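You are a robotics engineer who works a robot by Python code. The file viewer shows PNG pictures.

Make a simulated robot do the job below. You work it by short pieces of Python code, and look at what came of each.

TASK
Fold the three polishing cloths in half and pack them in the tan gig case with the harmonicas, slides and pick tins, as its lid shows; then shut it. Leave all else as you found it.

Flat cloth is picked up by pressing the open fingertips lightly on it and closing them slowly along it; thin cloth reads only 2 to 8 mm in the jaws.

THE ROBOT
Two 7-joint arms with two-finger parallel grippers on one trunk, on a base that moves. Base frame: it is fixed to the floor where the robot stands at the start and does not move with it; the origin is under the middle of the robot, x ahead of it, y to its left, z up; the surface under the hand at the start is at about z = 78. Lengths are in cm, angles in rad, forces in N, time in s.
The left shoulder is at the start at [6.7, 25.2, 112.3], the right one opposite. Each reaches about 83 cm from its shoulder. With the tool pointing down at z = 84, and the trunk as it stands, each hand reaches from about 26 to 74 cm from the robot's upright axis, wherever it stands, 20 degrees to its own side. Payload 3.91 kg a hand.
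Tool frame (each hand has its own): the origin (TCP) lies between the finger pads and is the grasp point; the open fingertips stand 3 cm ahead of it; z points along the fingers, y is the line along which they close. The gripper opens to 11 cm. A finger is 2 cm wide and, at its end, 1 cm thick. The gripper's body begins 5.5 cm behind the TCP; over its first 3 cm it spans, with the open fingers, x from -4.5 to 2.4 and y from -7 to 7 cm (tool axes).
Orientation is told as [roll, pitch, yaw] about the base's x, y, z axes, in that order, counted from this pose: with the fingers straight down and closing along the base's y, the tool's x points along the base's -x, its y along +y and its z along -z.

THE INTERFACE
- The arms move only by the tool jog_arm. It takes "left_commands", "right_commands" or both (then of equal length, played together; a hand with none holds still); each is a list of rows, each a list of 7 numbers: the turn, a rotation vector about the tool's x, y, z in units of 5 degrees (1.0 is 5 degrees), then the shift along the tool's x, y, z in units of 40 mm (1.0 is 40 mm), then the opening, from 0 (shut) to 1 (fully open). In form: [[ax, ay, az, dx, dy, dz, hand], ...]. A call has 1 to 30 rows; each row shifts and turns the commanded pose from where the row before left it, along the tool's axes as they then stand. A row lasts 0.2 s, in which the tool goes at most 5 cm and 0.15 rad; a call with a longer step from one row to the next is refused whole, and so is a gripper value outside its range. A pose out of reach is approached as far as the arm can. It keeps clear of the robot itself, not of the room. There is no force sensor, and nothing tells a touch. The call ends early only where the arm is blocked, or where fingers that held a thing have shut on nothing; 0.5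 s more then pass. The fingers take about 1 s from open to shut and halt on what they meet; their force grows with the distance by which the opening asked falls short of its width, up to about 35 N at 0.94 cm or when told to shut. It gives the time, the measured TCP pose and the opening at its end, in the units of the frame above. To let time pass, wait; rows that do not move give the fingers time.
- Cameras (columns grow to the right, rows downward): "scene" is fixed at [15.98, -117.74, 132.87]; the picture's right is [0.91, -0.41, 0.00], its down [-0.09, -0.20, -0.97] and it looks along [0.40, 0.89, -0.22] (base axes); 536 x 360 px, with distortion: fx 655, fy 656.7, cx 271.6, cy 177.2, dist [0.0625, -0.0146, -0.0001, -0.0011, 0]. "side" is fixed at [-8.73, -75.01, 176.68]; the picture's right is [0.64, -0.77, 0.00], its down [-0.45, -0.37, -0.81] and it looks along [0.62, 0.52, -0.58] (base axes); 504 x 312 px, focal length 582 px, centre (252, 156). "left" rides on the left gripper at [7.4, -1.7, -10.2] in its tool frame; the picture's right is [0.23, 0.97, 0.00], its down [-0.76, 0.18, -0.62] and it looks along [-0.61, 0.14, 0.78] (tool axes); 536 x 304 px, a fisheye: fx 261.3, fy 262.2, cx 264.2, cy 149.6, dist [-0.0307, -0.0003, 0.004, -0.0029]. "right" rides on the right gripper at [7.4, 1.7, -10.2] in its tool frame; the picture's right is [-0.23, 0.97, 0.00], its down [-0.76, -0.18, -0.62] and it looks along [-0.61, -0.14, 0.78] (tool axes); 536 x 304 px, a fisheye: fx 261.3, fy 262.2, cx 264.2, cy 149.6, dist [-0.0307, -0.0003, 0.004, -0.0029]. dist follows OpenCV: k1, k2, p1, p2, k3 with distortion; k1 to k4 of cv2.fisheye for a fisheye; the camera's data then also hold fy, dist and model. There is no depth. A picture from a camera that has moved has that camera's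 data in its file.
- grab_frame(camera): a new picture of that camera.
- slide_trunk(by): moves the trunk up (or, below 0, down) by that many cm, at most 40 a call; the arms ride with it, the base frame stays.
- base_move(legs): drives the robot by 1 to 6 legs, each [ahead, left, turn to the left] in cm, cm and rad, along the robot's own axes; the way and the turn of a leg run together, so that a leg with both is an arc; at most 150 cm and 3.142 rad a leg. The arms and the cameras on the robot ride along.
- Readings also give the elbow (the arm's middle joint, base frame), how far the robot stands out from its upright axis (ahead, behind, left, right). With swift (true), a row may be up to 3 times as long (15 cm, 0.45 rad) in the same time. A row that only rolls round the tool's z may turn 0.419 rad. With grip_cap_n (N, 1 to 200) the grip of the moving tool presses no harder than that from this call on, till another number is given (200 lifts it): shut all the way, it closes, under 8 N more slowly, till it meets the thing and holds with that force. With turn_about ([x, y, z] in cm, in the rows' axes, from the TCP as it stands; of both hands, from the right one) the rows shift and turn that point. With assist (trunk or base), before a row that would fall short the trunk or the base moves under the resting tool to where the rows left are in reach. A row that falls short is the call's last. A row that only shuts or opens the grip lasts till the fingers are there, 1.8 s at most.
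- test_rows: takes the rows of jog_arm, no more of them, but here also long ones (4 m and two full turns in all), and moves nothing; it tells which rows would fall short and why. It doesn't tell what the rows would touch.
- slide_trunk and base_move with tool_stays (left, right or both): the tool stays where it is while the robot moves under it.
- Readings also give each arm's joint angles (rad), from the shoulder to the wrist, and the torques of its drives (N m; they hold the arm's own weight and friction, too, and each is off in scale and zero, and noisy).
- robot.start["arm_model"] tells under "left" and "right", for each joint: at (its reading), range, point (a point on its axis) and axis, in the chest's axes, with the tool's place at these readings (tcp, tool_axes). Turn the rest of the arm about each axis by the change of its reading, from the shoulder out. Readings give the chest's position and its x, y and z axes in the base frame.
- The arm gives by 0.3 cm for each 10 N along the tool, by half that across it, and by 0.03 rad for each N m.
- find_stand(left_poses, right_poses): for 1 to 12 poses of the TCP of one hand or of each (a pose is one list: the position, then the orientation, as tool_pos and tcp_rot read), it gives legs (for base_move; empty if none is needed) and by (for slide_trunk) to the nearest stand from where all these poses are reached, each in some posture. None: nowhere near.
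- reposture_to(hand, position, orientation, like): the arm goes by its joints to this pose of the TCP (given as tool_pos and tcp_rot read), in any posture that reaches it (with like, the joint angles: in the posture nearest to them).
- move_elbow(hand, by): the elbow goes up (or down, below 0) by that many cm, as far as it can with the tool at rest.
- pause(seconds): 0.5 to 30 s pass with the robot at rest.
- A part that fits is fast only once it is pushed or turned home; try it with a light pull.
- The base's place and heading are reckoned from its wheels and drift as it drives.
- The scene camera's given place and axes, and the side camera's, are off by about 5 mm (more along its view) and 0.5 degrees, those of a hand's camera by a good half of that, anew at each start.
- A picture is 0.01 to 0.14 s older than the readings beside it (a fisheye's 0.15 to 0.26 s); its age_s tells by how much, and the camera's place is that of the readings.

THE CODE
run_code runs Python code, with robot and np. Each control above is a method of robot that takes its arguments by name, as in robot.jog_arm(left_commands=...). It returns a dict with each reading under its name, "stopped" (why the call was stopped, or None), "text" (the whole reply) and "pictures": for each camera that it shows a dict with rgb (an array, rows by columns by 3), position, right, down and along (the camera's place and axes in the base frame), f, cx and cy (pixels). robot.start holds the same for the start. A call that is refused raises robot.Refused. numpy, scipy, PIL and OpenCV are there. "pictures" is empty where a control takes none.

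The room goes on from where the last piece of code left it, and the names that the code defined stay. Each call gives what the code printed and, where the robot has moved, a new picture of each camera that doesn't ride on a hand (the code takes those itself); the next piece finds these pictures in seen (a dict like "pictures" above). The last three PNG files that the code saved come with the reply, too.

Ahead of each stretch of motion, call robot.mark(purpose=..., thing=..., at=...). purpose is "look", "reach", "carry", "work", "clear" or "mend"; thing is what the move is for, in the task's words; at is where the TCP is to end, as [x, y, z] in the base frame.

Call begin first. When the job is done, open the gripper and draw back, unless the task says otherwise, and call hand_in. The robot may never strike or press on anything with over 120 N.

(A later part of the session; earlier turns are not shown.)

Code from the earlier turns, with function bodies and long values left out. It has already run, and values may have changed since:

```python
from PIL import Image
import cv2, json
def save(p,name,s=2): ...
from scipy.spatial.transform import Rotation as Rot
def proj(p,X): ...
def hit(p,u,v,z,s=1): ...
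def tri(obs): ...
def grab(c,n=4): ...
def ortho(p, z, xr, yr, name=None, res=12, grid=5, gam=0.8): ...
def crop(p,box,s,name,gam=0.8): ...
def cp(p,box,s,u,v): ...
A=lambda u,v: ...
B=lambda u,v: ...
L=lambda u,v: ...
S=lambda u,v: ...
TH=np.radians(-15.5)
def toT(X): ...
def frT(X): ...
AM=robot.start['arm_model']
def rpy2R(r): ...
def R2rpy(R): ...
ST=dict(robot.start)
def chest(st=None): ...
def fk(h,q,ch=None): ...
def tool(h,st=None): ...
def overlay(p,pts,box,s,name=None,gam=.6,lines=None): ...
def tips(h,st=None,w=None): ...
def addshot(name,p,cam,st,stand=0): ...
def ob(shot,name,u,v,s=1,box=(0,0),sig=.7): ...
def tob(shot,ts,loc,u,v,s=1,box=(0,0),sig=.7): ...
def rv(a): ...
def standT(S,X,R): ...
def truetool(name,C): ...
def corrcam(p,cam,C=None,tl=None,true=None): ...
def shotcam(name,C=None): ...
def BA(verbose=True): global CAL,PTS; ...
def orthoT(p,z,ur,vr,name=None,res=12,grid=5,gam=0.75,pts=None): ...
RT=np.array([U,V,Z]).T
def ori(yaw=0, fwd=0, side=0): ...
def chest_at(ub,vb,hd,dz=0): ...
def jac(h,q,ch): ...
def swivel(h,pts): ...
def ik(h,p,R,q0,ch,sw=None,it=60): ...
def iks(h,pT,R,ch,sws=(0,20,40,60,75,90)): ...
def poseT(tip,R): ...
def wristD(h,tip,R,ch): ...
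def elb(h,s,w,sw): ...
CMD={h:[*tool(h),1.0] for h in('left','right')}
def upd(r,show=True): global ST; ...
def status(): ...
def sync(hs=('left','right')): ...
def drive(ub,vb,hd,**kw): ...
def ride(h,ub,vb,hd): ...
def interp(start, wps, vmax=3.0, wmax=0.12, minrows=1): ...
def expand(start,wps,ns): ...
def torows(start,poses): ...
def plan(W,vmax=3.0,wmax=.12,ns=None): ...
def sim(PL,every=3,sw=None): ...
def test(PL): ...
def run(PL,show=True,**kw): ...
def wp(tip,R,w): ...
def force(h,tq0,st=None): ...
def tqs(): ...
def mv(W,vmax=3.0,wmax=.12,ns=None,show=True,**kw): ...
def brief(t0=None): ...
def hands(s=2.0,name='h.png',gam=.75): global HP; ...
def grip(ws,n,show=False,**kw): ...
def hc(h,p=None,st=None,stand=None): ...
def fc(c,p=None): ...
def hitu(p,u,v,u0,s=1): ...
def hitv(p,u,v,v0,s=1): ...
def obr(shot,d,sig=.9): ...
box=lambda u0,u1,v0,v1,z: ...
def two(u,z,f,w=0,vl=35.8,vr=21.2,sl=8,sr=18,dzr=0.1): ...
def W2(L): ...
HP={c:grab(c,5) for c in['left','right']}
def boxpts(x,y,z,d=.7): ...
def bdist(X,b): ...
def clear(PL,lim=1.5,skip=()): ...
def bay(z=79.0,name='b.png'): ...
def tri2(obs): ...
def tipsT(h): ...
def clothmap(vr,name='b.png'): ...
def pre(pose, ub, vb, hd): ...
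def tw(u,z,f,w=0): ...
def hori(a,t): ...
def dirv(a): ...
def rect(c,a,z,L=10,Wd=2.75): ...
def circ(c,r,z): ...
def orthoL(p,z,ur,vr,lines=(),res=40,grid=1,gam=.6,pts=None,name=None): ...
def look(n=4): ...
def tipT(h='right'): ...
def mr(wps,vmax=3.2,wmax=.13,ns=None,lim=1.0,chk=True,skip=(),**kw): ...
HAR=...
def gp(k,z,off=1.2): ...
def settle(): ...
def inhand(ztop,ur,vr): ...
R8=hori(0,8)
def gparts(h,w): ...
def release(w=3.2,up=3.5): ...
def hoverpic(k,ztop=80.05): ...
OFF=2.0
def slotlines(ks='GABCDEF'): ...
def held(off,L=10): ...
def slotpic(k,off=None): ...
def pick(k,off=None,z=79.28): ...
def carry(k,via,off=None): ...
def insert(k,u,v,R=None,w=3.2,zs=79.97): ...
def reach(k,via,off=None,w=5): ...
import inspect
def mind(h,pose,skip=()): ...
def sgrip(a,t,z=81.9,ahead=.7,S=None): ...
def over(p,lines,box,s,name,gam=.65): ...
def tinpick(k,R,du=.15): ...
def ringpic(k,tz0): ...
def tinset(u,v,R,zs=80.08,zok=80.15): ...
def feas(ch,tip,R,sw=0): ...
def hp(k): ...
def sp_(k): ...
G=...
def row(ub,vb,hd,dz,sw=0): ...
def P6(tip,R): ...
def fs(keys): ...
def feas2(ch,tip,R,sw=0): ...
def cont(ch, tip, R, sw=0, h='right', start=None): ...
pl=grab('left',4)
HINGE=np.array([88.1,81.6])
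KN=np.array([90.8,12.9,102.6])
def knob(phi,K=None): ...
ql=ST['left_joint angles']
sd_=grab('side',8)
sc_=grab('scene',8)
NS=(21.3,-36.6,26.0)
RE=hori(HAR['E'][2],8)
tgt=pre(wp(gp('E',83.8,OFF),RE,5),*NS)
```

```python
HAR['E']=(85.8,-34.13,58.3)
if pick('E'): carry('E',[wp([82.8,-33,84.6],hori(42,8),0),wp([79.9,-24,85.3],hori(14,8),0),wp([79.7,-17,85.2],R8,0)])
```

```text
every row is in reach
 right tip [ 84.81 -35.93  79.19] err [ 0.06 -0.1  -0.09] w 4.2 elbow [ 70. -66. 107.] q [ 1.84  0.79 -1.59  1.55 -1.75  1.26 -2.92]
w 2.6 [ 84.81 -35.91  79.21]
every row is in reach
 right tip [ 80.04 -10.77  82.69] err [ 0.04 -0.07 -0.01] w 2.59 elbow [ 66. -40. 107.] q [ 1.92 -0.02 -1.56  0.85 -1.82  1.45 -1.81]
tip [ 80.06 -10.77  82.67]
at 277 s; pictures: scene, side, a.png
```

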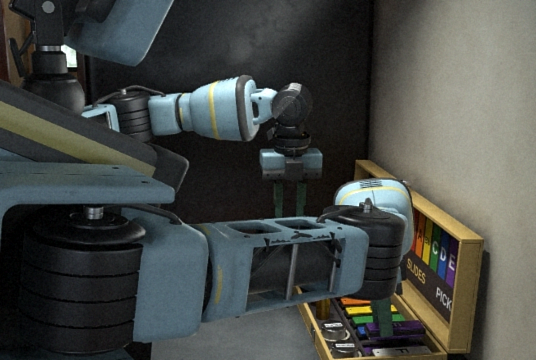

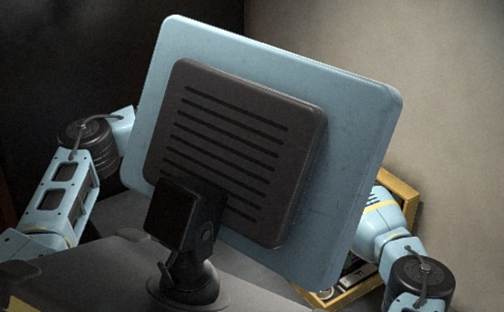

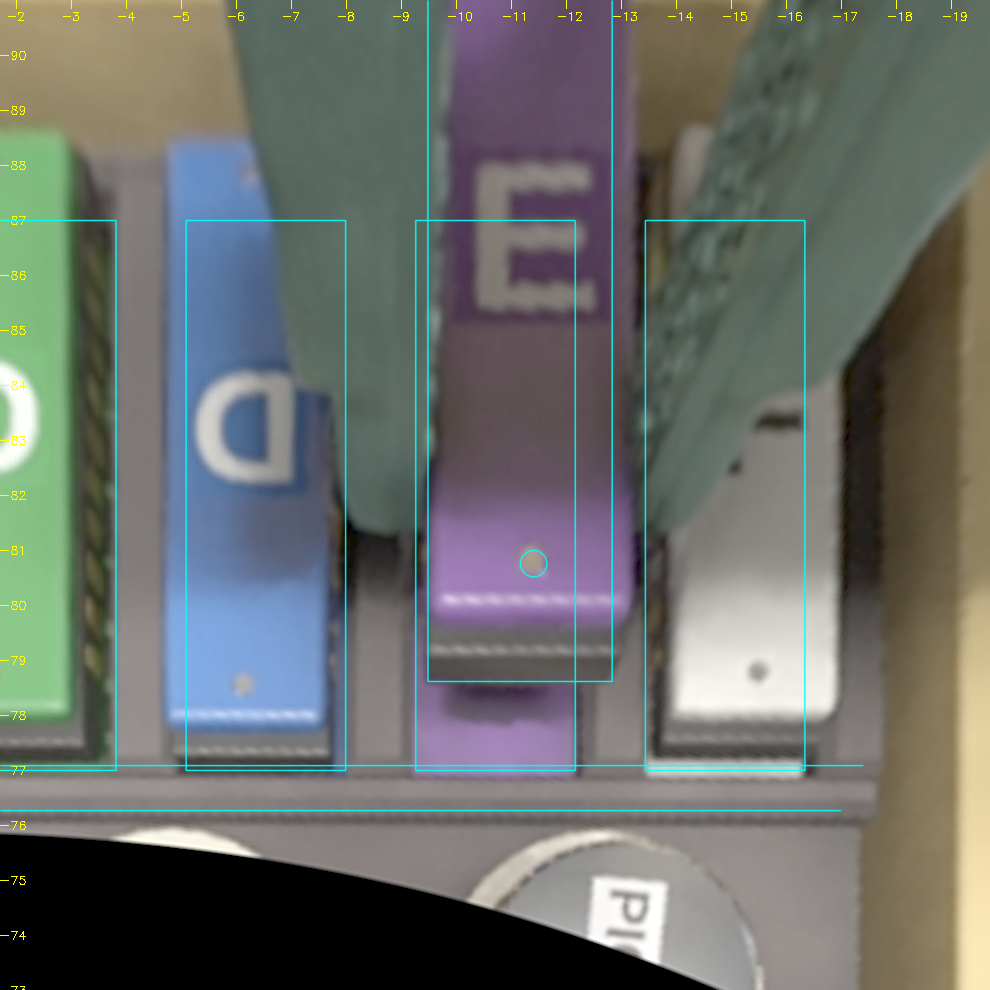

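```python
if insert('E',79.83,-10.63,w=3.1,zs=79.98):
    settle();p=look();orthoL(p,80.85,(74,90),(-20,11),res=32,name='a.png')
pl=grab('left',4);save(pl,'b.png',2)
```

```text
every row is in reach
 right tip [ 79.88 -10.74  79.94] err [ 0.05 -0.12 -0.04] w 2.59 elbow [ 66. -39. 106.] q [ 1.87 -0.04 -1.58  0.82 -1.84  1.4  -1.81]
every row is in reach
 right tip [ 79.83 -10.68  83.44] err [-0.01 -0.06 -0.04] w 3.1 elbow [ 67. -40. 108.] q [ 1.93 -0.01 -1.56  0.87 -1.82  1.46 -1.79]
at 281 s; pictures: scene, side, c.png, a.png, b.png
```

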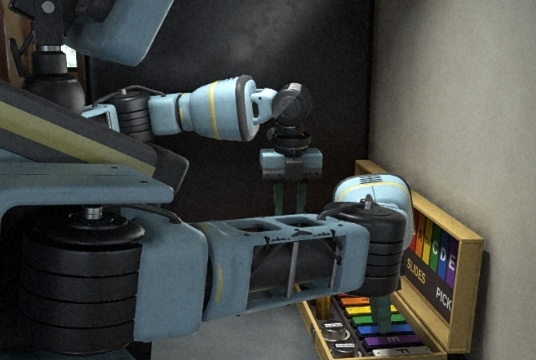

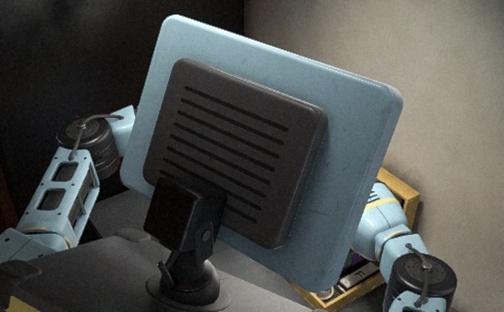

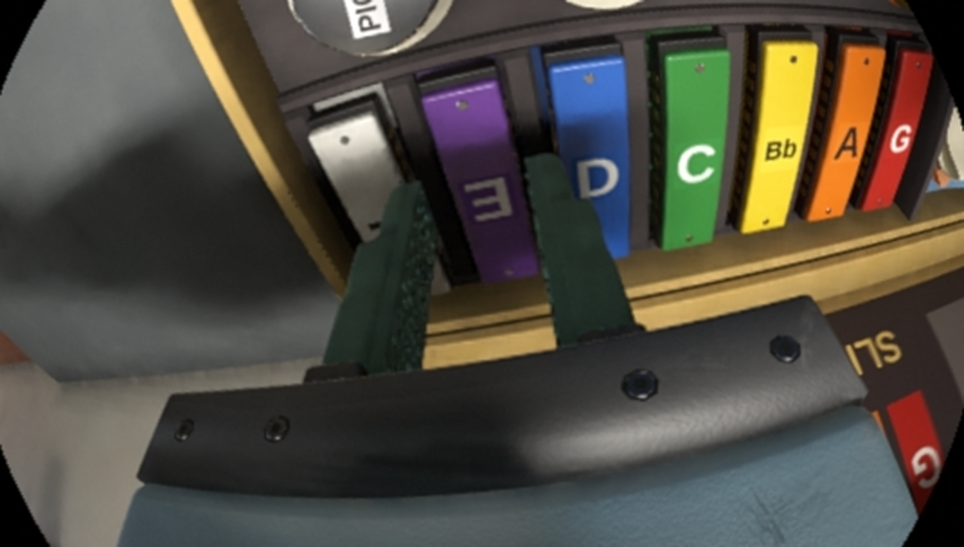

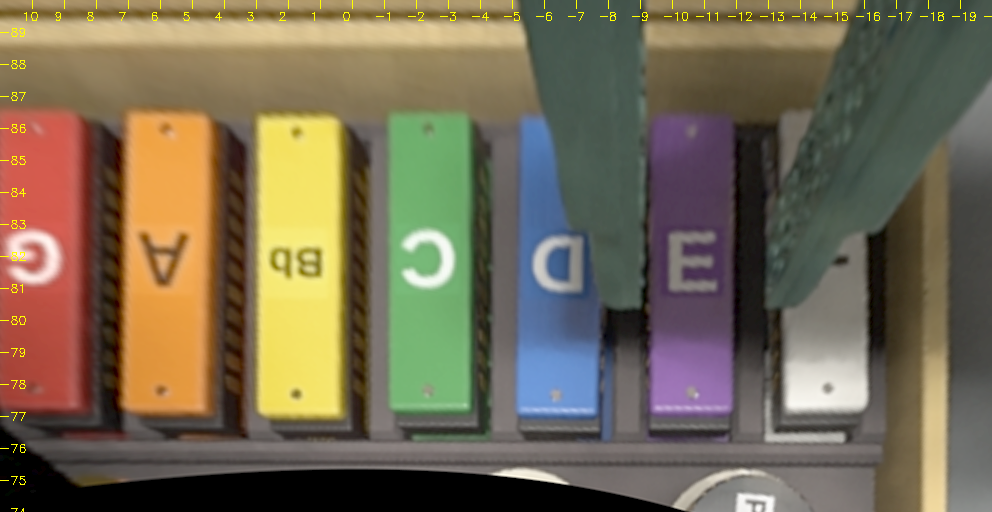

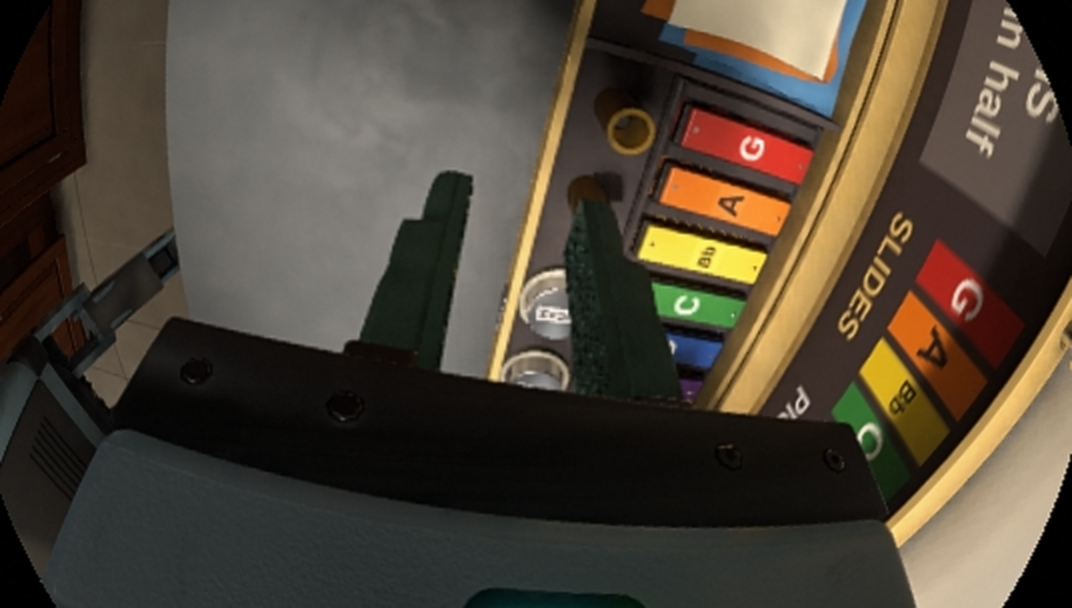

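```python
RK=hori(0,52);dk=RT.T@RK[:,2]
Rl=CMD['left'][1]
def slerp(Ra,Rb,t): return Ra@rv(t*Rot.from_matrix(Ra.T@Rb).as_rotvec())
WL=[wp([67.5,10,99.5],slerp(Rl,RK,.15),3.3),wp([76,11.5,105],slerp(Rl,RK,.6),4.3),wp(KN-3.8*dk,RK,5)]
WR=[wp([78.5,-13.5,85.6],hori(5,9),3.5),wp([73,-25,87.5],hori(25,15),4.3),wp([70,-33,88],hori(42,20),5)]
PL=plan({'left':WL,'right':WR},3.6,.13);print(len(PL['left']));clear(PL,2.5);test(PL);sim(PL,4,sw=0)
```

```text
16
hand-hand min 12.4
every row is in reach
left 0 tcp [ 67.  10. 101.] elbow [ 36.  15. 116.] wrist [ 66.   9. 120.] [ 2.19  0.58 -1.56  1.32  1.62 -1.66 -1.21] 
left 4 tcp [ 69.  11. 104.] elbow [ 35.  16. 118.] wrist [ 65.  13. 122.] [ 2.25  0.62 -1.57  1.27  1.74 -1.48 -0.95] 
left 8 tcp [ 73.  12. 107.] elbow [ 34.  16. 118.] wrist [ 65.  15. 124.] [ 2.27  0.63 -1.58  1.21  1.79 -1.24 -0.64] 
left 12 tcp [ 80.  12. 107.] elbow [ 37.  15. 117.] wrist [ 67.  14. 121.] [ 2.22  0.56 -1.58  1.11  1.7  -0.96 -0.25] 
left 15 tcp [ 85.  13. 107.] elbow [ 40.  12. 116.] wrist [ 70.  13. 118.] [ 2.16  0.45 -1.57  0.97  1.53 -0.76  0.11] 
right 0 tcp [ 79. -12.  87.] elbow [ 68. -41. 109.] wrist [ 76. -12. 106.] [ 1.96  0.04 -1.62  0.97 -1.77  1.45 -1.77] 
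right 4 tcp [ 76. -17.  89.] elbow [ 71. -48. 110.] wrist [ 73. -18. 108.] [ 1.99  0.27 -1.61  1.41 -1.81  1.47 -1.72] 
right 8 tcp [ 73. -24.  90.] elbow [ 72. -56. 110.] wrist [ 69. -25. 109.] [ 2.    0.51 -1.6   1.82 -1.88  1.47 -1.75] 
right 12 tcp [ 71. -30.  91.] elbow [ 71. -63. 110.] wrist [ 66. -33. 109.] [ 1.99  0.72 -1.61  2.1  -1.95  1.43 -1.86] 
right 15 tcp [ 69. -34.  91.] elbow [ 70. -68. 110.] wrist [ 64. -38. 109.] [ 1.97  0.88 -1.6   2.27 -1.99  1.38 -2.  ]
at 281 s; pictures: scene, side
```

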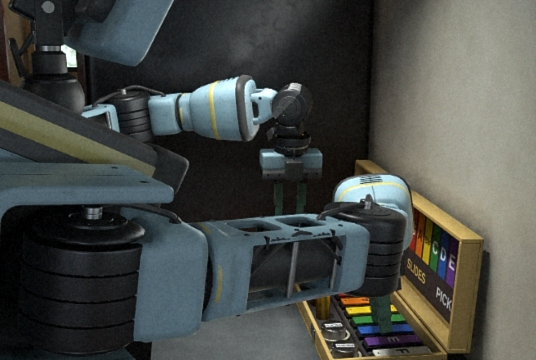

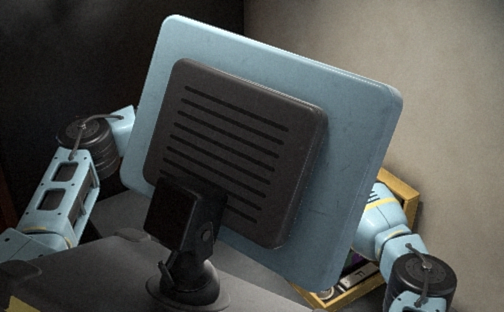

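```python
robot.mark(purpose='reach',thing='lid of the gig case',at=poseT(KN+.8*dk,RK).tolist())
run(PL,False);settle();status()
HP['left']=grab('left',6);pl=hc('left');pr=look()
save(pl,'a.png',2);save(pr,'b.png',1.8)
over(pl,[circ(KN[:2],1.25,KN[2]),[[89.4,-17.8,100.6],[89.4,0,100.6],[89.4,10,100.6],[89.4,13,100.6],[89.4,16,100.6],[89.4,25,100.6]]],(200,60,340,190),6,'c.png')
```

```text
t 284.9 base [ 21.5  -37.07] 25.4 chest [ 25.93 -35.11 113.13] out [83.0, 30.0, 44.0, 56.0]
  left tcp [ 85.45  12.84 106.78] tip [ 87.81  12.83 104.94] err [ 0.   -0.06 -0.01] 0.3 w 5.04 elbow [ 40.1  12.2 113. ] sw -12 
     q [2.066, 0.436, -1.346, 0.967, 1.37, -0.855, 0.091] tq [21.49, 0.96, 6.5, 1.39, 0.02, 0.81, 0.07]
  right tcp [ 69.27 -33.78  90.84] tip [ 70.02 -33.1   88.02] err [ 0.03 -0.09  0.02] 0.23 w 4.99 elbow [ 69.7 -68.4 110.2] sw 0 
     q [1.981, 0.881, -1.604, 2.272, -1.983, 1.381, -2.0] tq [14.26, -0.59, 6.3, 1.45, -0.22, -0.07, -0.06]
at 285 s; pictures: scene, side, a.png, b.png, c.png
```

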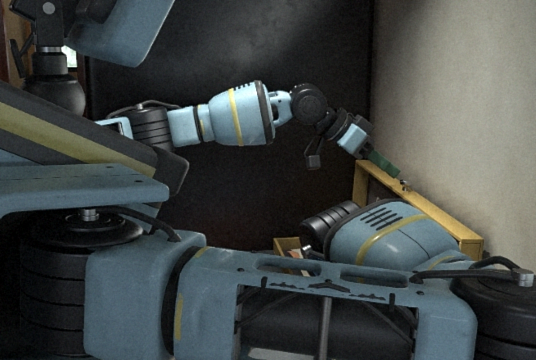

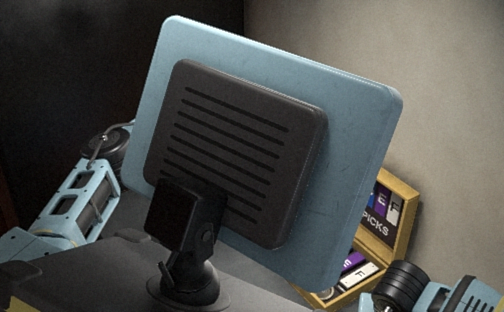

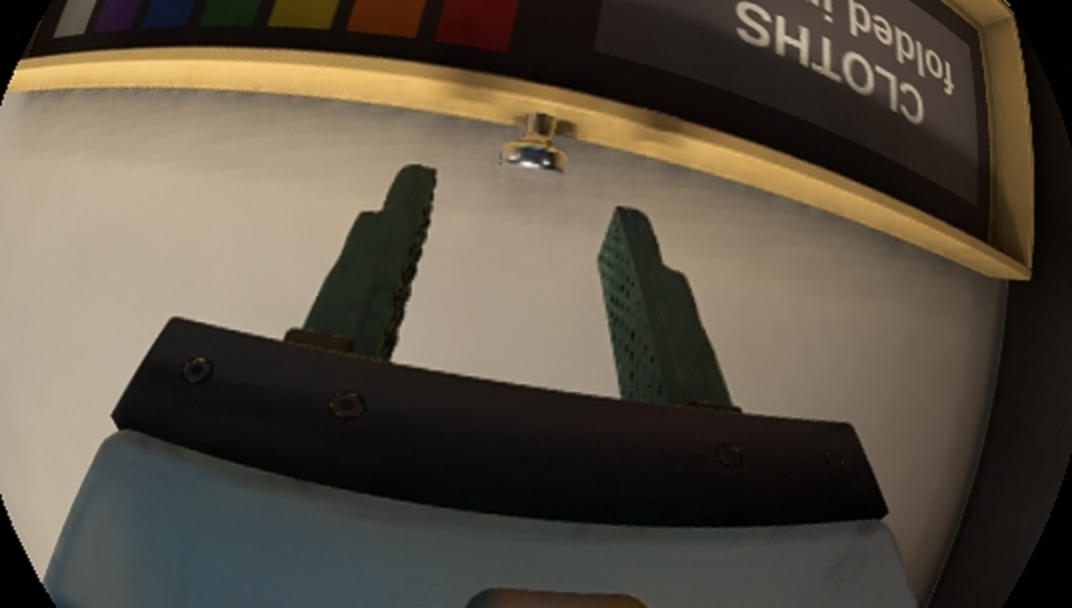

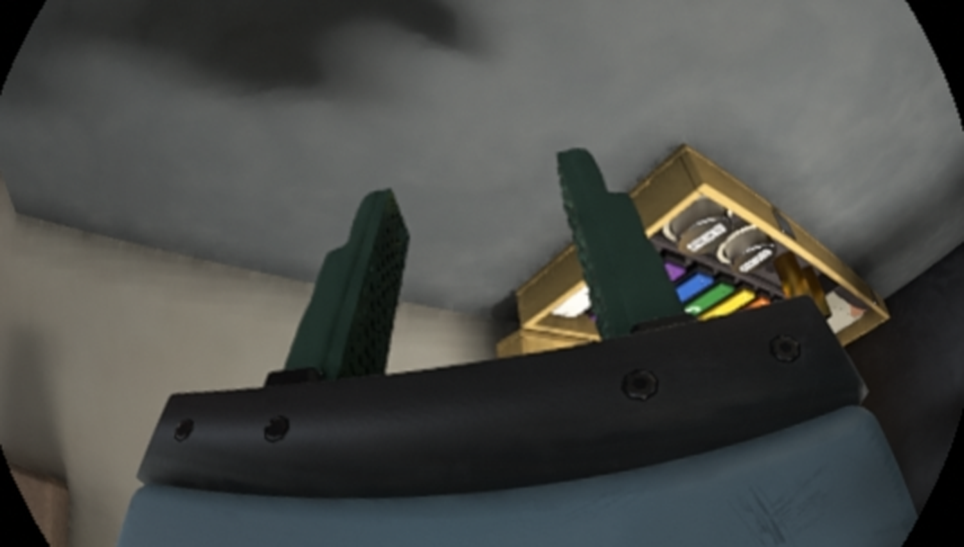

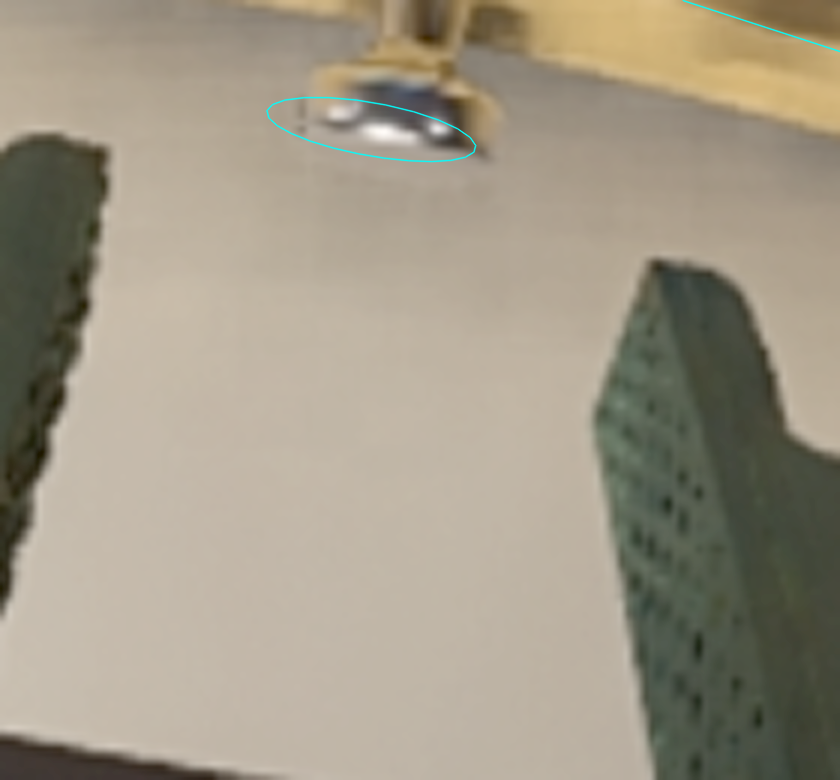

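```python
from scipy.optimize import least_squares
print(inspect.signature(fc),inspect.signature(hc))
sc2=fc('scene');sd2=fc('side')
def tri(obs,x0):
    r=least_squares(lambda X:np.concatenate([(proj(p,frT(X))-np.array(uv))*w for p,uv,w in obs]),x0);return r.x.round(2),r.fun.round(1)
print(tri([(pl,(265.8,79.3),1),(sc2,(405.5,181.5),1),(sd2,(318,122.75),1)],KN))
print(tri([(pl,(265.8,79.3),1),(sc2,(405.5,181.5),1)],KN))
sc3=dict(sc2);sc3['rgb']=grab('scene',8)['rgb']
p_,R_=tool('left');fl=[toT(np.array([p_+R_@[x,s*3.5,z] for x,z in((-1,-2),(-1,3),(1,3),(1,-2))])) for s in(-1,1)]
over(sc3,fl+[circ(KN[:2],1.2,KN[2])],(365,140,425,205),12,'a.png',.8)
ln=lambda u,z:[[u,v,z] for v in np.linspace(-18,-8,6)]
over(pr,[ln(88.4,81.6),ln(69.2,81.6),[[u,-18,81.6] for u in np.linspace(69.2,88.4,9)],[[88.4,-18,78.15],[88.4,-18,81.6]],[[69.2,-18,78.15],[69.2,-18,81.6]]],(260,70,440,210),6,'b.png',.7)
```

```text
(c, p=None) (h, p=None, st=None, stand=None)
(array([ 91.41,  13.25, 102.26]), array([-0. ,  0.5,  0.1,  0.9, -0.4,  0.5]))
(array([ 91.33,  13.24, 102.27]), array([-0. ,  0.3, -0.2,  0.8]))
at 285 s; pictures: a.png, b.png
```

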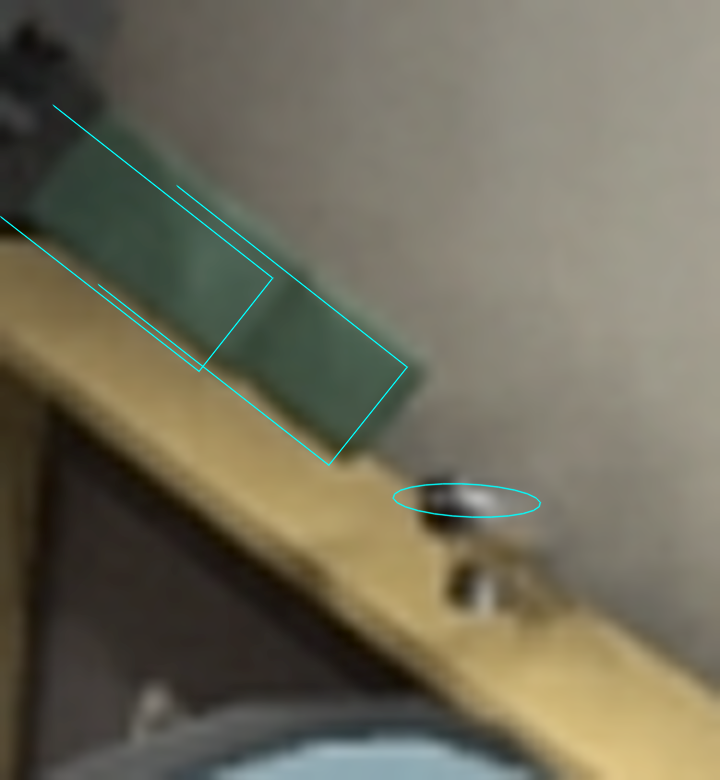

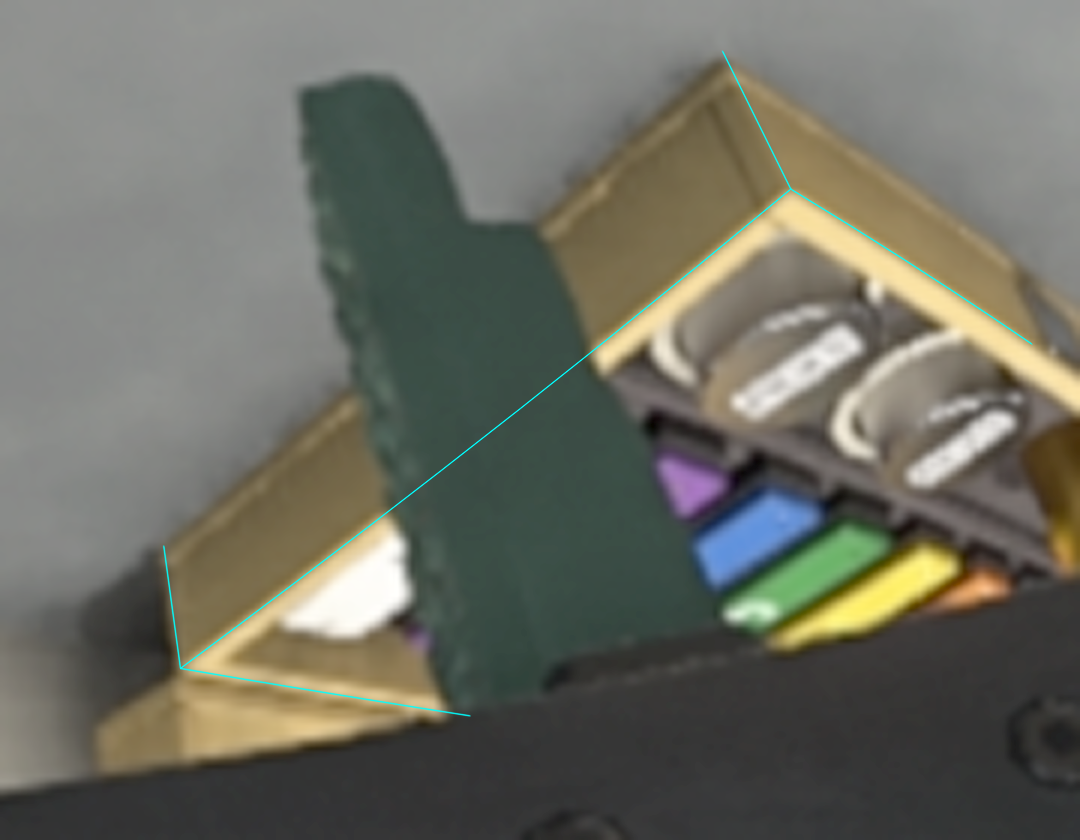

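```python
KN=np.array([91.15,13.25,102.35]);HINGE=np.array([88.3,81.65])
mv({'left':[wp(KN+.65*dk,RK,3.8)]},ns=[4],show=False);settle();brief()
HP['left']=grab('left',6);pl=hc('left')
over(pl,[circ(KN[:2],1.2,KN[2])],(200,50,340,180),6,'c.png')
sc3['rgb']=grab('scene',8)['rgb'];p_,R_=tool('left');fl=[toT(np.array([p_+R_@[x,s*2.9,z] for x,z in((-1,-2),(-1,3),(1,3),(1,-2))])) for s in(-1,1)]
over(sc3,fl,(375,150,435,205),12,'a.png',.8)
```

```text
left tip [ 91.7   13.15 101.93] err [ 0.04 -0.1  -0.02] w 3.82 elbow [ 44.   7. 112.] F 
  right tip [ 70.03 -33.09  88.02] err [ 0.04 -0.08  0.02] w 4.99 elbow [ 70. -68. 110.] F
at 287 s; pictures: scene, side, c.png, a.png
```

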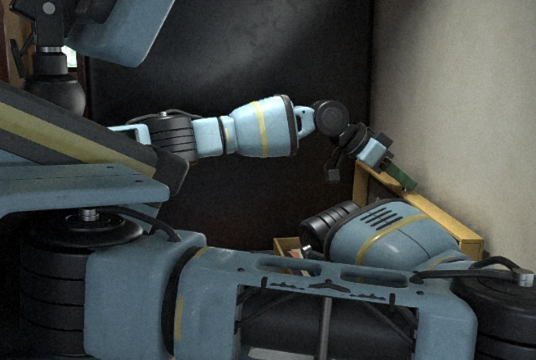

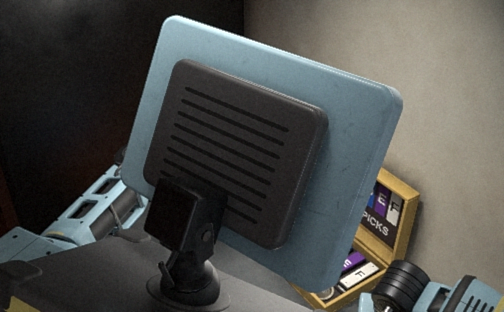

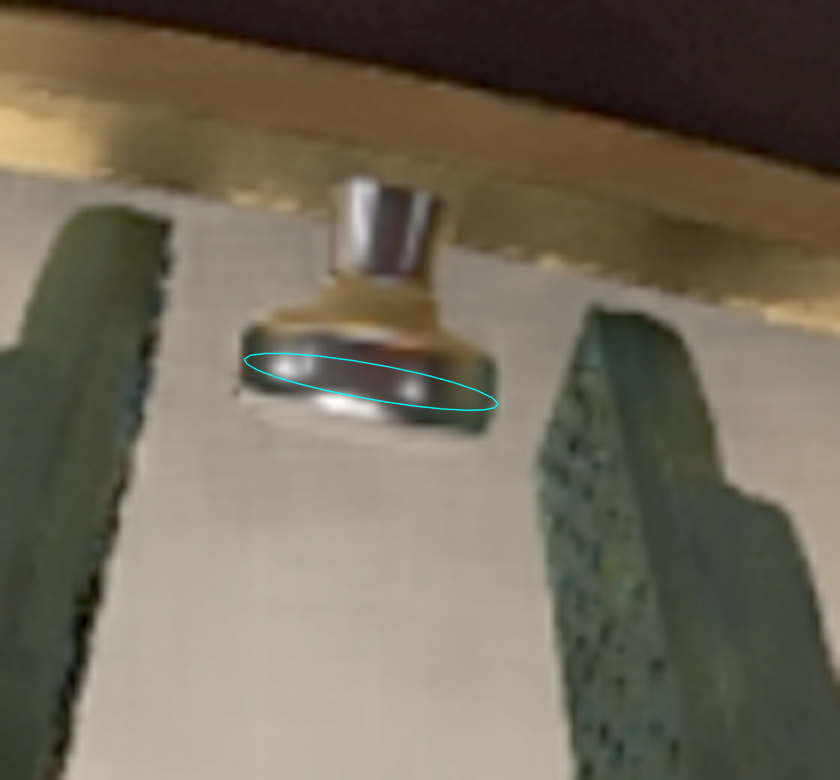

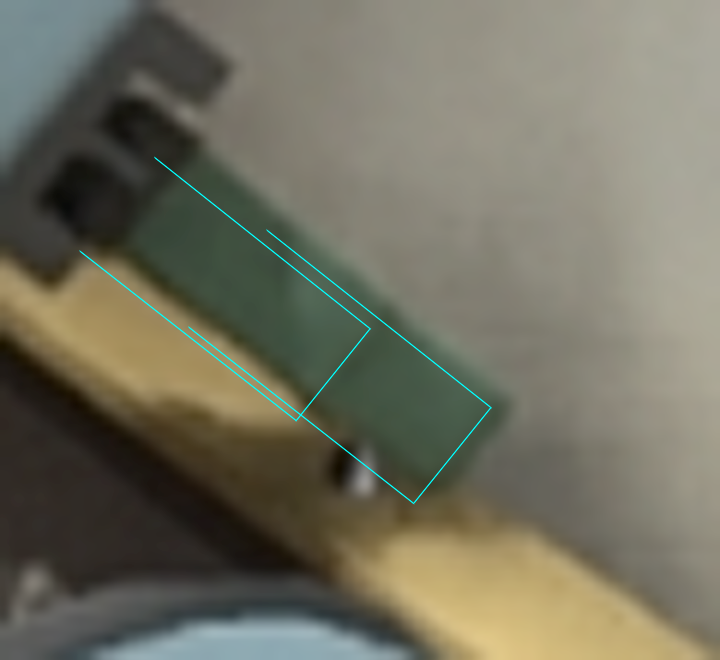

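```python
def arcw(phi):
    R=hori(0,52+4*min(phi,93)/93);return wp(knob(phi)+[0,.08,0]+.65*(RT.T@R[:,2]),R,0)
ph=[1.5,4.5]+list(np.arange(8.5,81,4.5))+[83.5,85]
PL={'left':[arcw(a) for a in ph]}
clear(PL,2.0,skip=('lid','lid2','knob'))
if test(PL):
    robot.mark(purpose='work',thing='lid of the gig case',at=arcw(93)[0].tolist())
    a0=arcw(0);mv({'left':[[a0[0],a0[1],3.3/11]]},ns=[1],show=False);grip({'left':0},1,grip_cap_n=10);brief()
    if 2.0<ST['left_gripper_width']<2.7:
        run(PL,False);settle();brief()
HP['left']=grab('left',4);pl=hc('left');save(pl,'a.png',2);pr=look();save(pr,'b.png',1.8)
```

```text
near ('left', 'finger', 'wallB') (1.97, 0)
every row is in reach
  left tip [ 91.72  13.14 101.99] err [ 0.06 -0.18  0.04] w 2.38 elbow [ 44.   7. 112.] F 
  right tip [ 70.04 -33.12  88.  ] err [ 0.06 -0.11  0.  ] w 4.99 elbow [ 70. -68. 110.] F 
  left tip [68.56 13.23 85.86] err [ 0.1  -0.1  -0.07] w 2.38 elbow [ 21.  20. 104.] F 
  right tip [ 70.03 -33.1   88.  ] err [ 0.04 -0.1   0.  ] w 4.99 elbow [ 70. -68. 110.] F
at 293 s; pictures: scene, side, a.png, b.png
```

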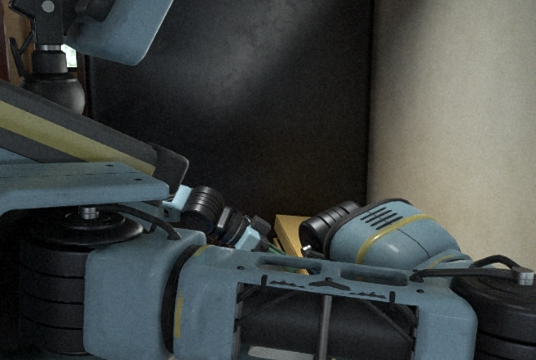

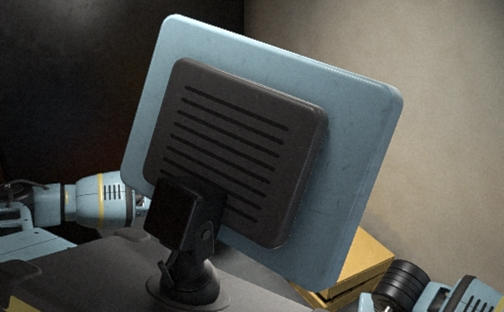

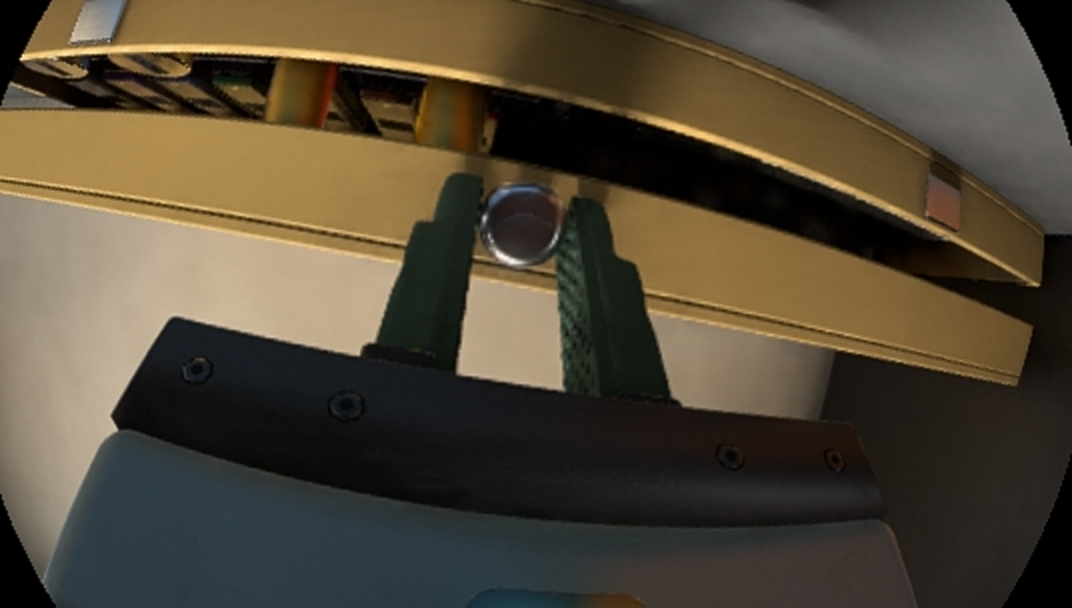

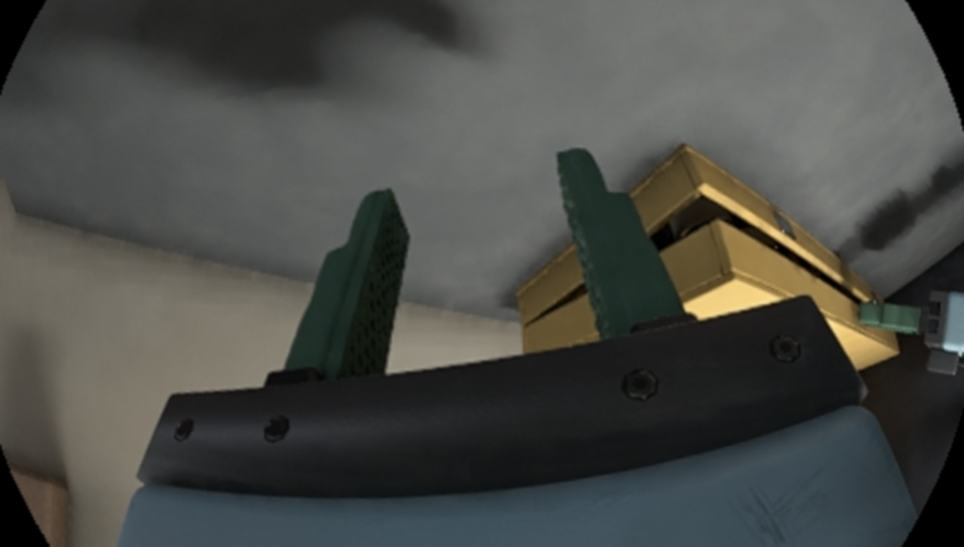

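```python
def frontview(p,u,name,vr=(-8,36),zr=(77,90),res=24):
    vs=vr[1]-np.arange(int((vr[1]-vr[0])*res))/res;zs=zr[1]-np.arange(int((zr[1]-zr[0])*res))/res
    Z,V=np.meshgrid(zs,vs,indexing='ij');uv=proj(p,frT(np.stack([np.full_like(Z,u),V,Z],-1))).astype(np.float32)
    im=cv2.remap(p['rgb'],uv[...,0],uv[...,1],cv2.INTER_CUBIC);im=(255*(im/255.)**.7).astype(np.uint8)
    for z in np.arange(zr[0]+1,zr[1]):
        r=int(round((zr[1]-z)*res))
        for c in(0,im.shape[1]//2-140): cv2.line(im,(c,r),(c+10,r),(0,255,255),1);cv2.putText(im,'%g'%z,(c+12,r+4),0,.4,(0,255,255),1)
    Image.fromarray(im).save(name)
frontview(pl,69.2,'a.png',vr=(2,26),res=44);print(knob(85),knob(93));print(ST['left_joint torques'])
```

```text
[67.92716362 13.25       86.29327876] [67.47921116 13.25       83.41273988]
[14.4, 4.59, 7.93, 1.67, -0.21, 0.43, 0.08]
at 293 s; pictures: a.png
```

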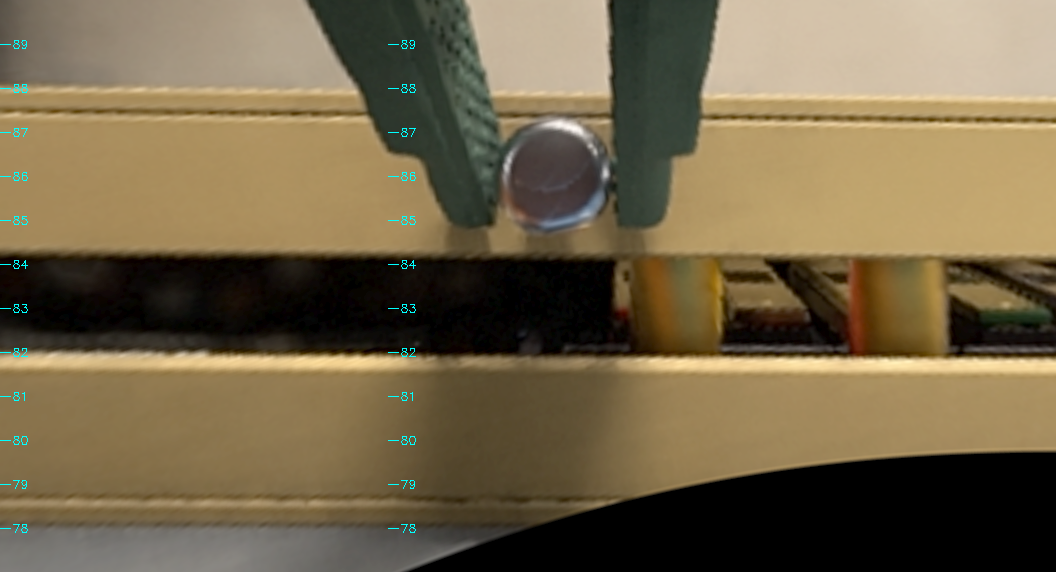

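```python
PL={'left':[arcw(a) for a in(87.5,90,92,93.1)]}
run(PL,False);settle();brief();print(ST['left_joint torques'])
HP['left']=grab('left',4);pl=hc('left');frontview(pl,69.2,'a.png',vr=(-6,36),res=26);pr=look();crop(pr,(270,60,530,230),4,'b.png',.7)
```

```text
left tip [68.17 13.25 83.37] err [ 0.14 -0.08  0.34] w 2.38 elbow [ 21.  20. 103.] F 
  right tip [ 69.99 -33.12  88.  ] err [ 0.   -0.12  0.  ] w 4.99 elbow [ 70. -68. 110.] F 
[10.36, 5.81, 5.04, 1.36, 0.08, -0.25, 0.0]
at 295 s; pictures: scene, side, a.png, b.png
```

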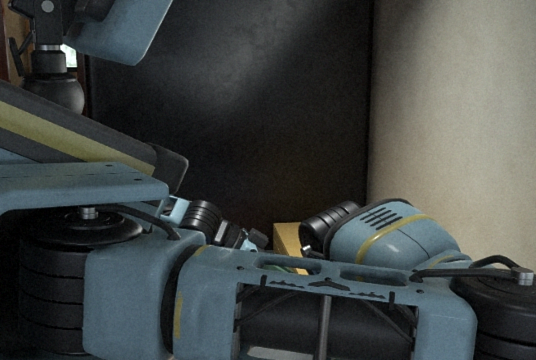

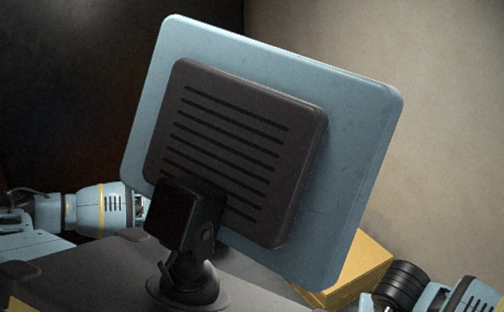

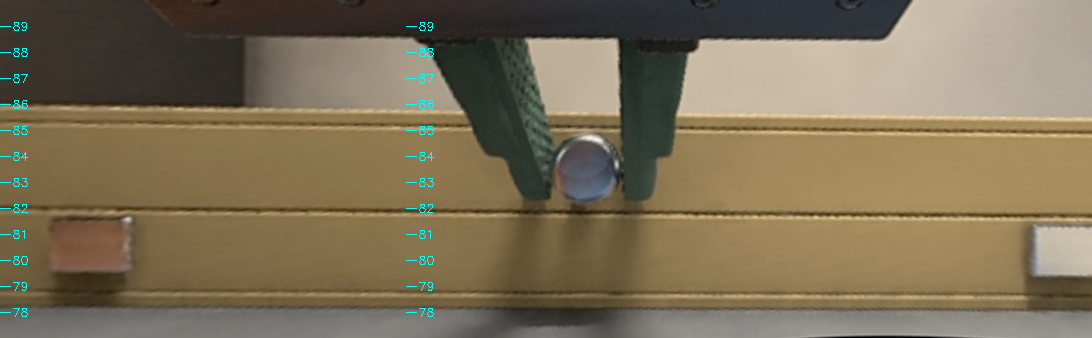

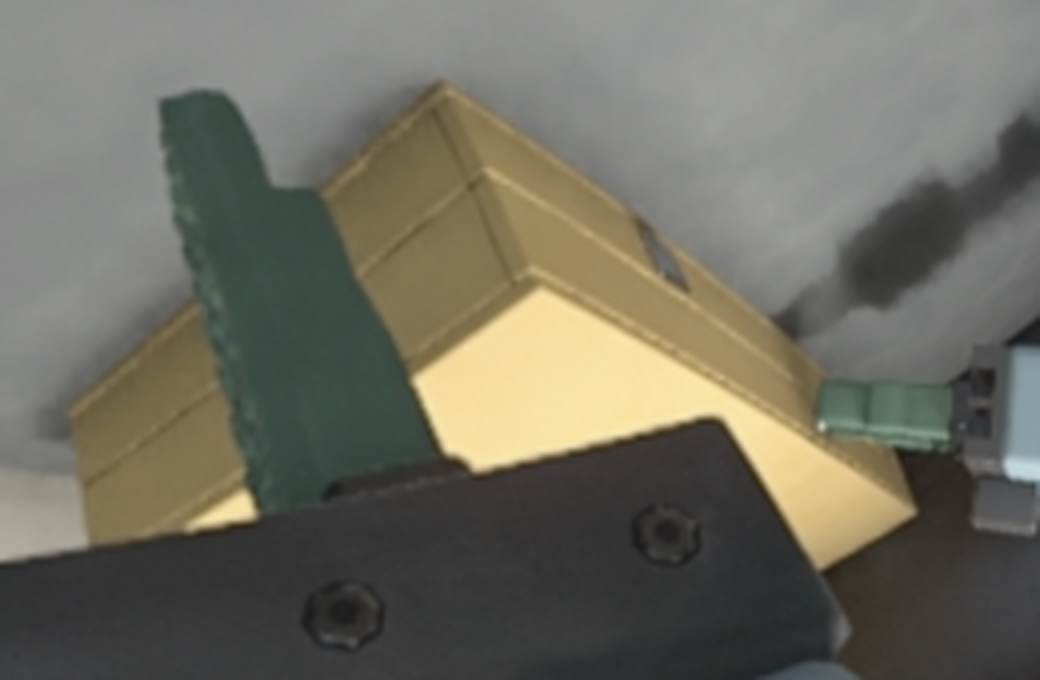

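```python
p0,R,_=CMD['left'];d=R[:,2]
W={'left':[[p0+[0,0,.3],R,4.5/11],[p0-5*d+[0,0,1],R,6/11],[p0-10*d+[0,0,4],R,7/11]]}
PL=plan(W,ns=[3,2,3])
if test(PL):
    robot.mark(purpose='clear',thing='lid of the gig case',at=W['left'][-1][0].tolist())
    run(PL,False,grip_cap_n=200);settle();status()
HP['left']=grab('left',4);pl=hc('left');save(pl,'c.png',2);frontview(pl,69.2,'a.png',vr=(-18,44),res=18);pr=look();save(pr,'b.png',1.8)
```

```text
every row is in reach
t 298.3 base [ 21.5  -37.07] 25.4 chest [ 25.9  -35.12 113.3 ] out [59.0, 30.0, 64.0, 56.0]
  left tcp [57.24 13.23 94.32] tip [59.72 13.23 92.64] err [-0.   -0.1   0.04] 0.12 w 7.03 elbow [ 12.   21.3 108.9] sw 2 
     q [1.669, 1.339, -1.381, 2.145, 0.836, -0.59, 0.689] tq [10.07, 4.05, 7.78, 1.41, -0.3, 0.76, 0.07]
  right tcp [ 69.27 -33.78  90.83] tip [ 70.02 -33.1   88.01] err [ 0.03 -0.09  0.01] 0.23 w 4.99 elbow [ 69.7 -68.5 110.3] sw 0 
     q [1.976, 0.881, -1.607, 2.271, -1.988, 1.377, -2.0] tq [14.08, -0.55, 6.4, 1.53, -0.25, -0.09, -0.06]
at 298 s; pictures: scene, side, c.png, a.png, b.png
```

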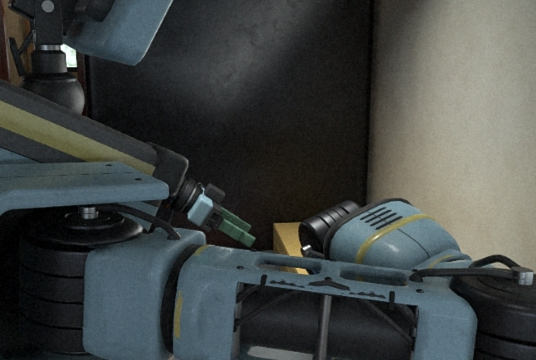

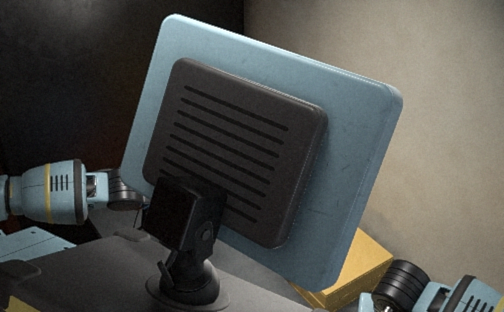

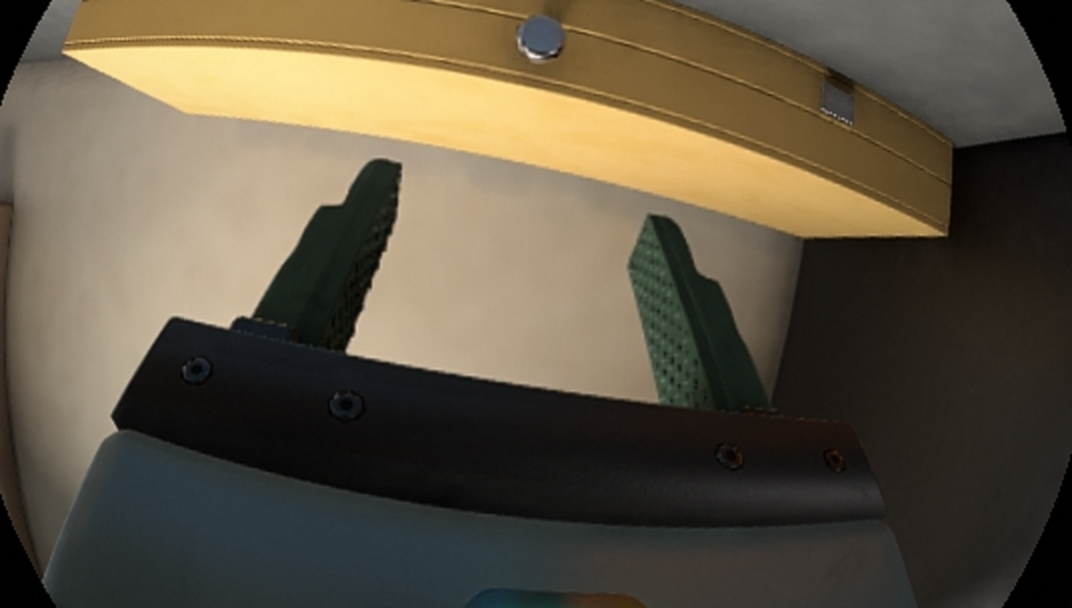

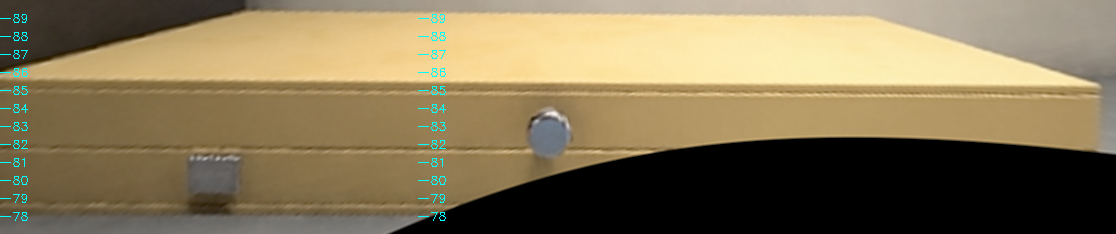

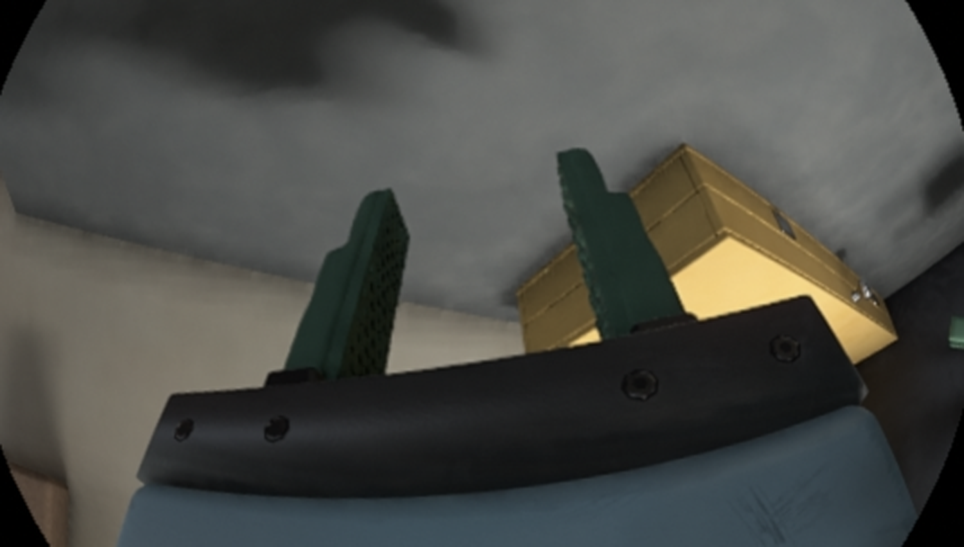

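Request:
hand_in()

```text
Handed in.
```

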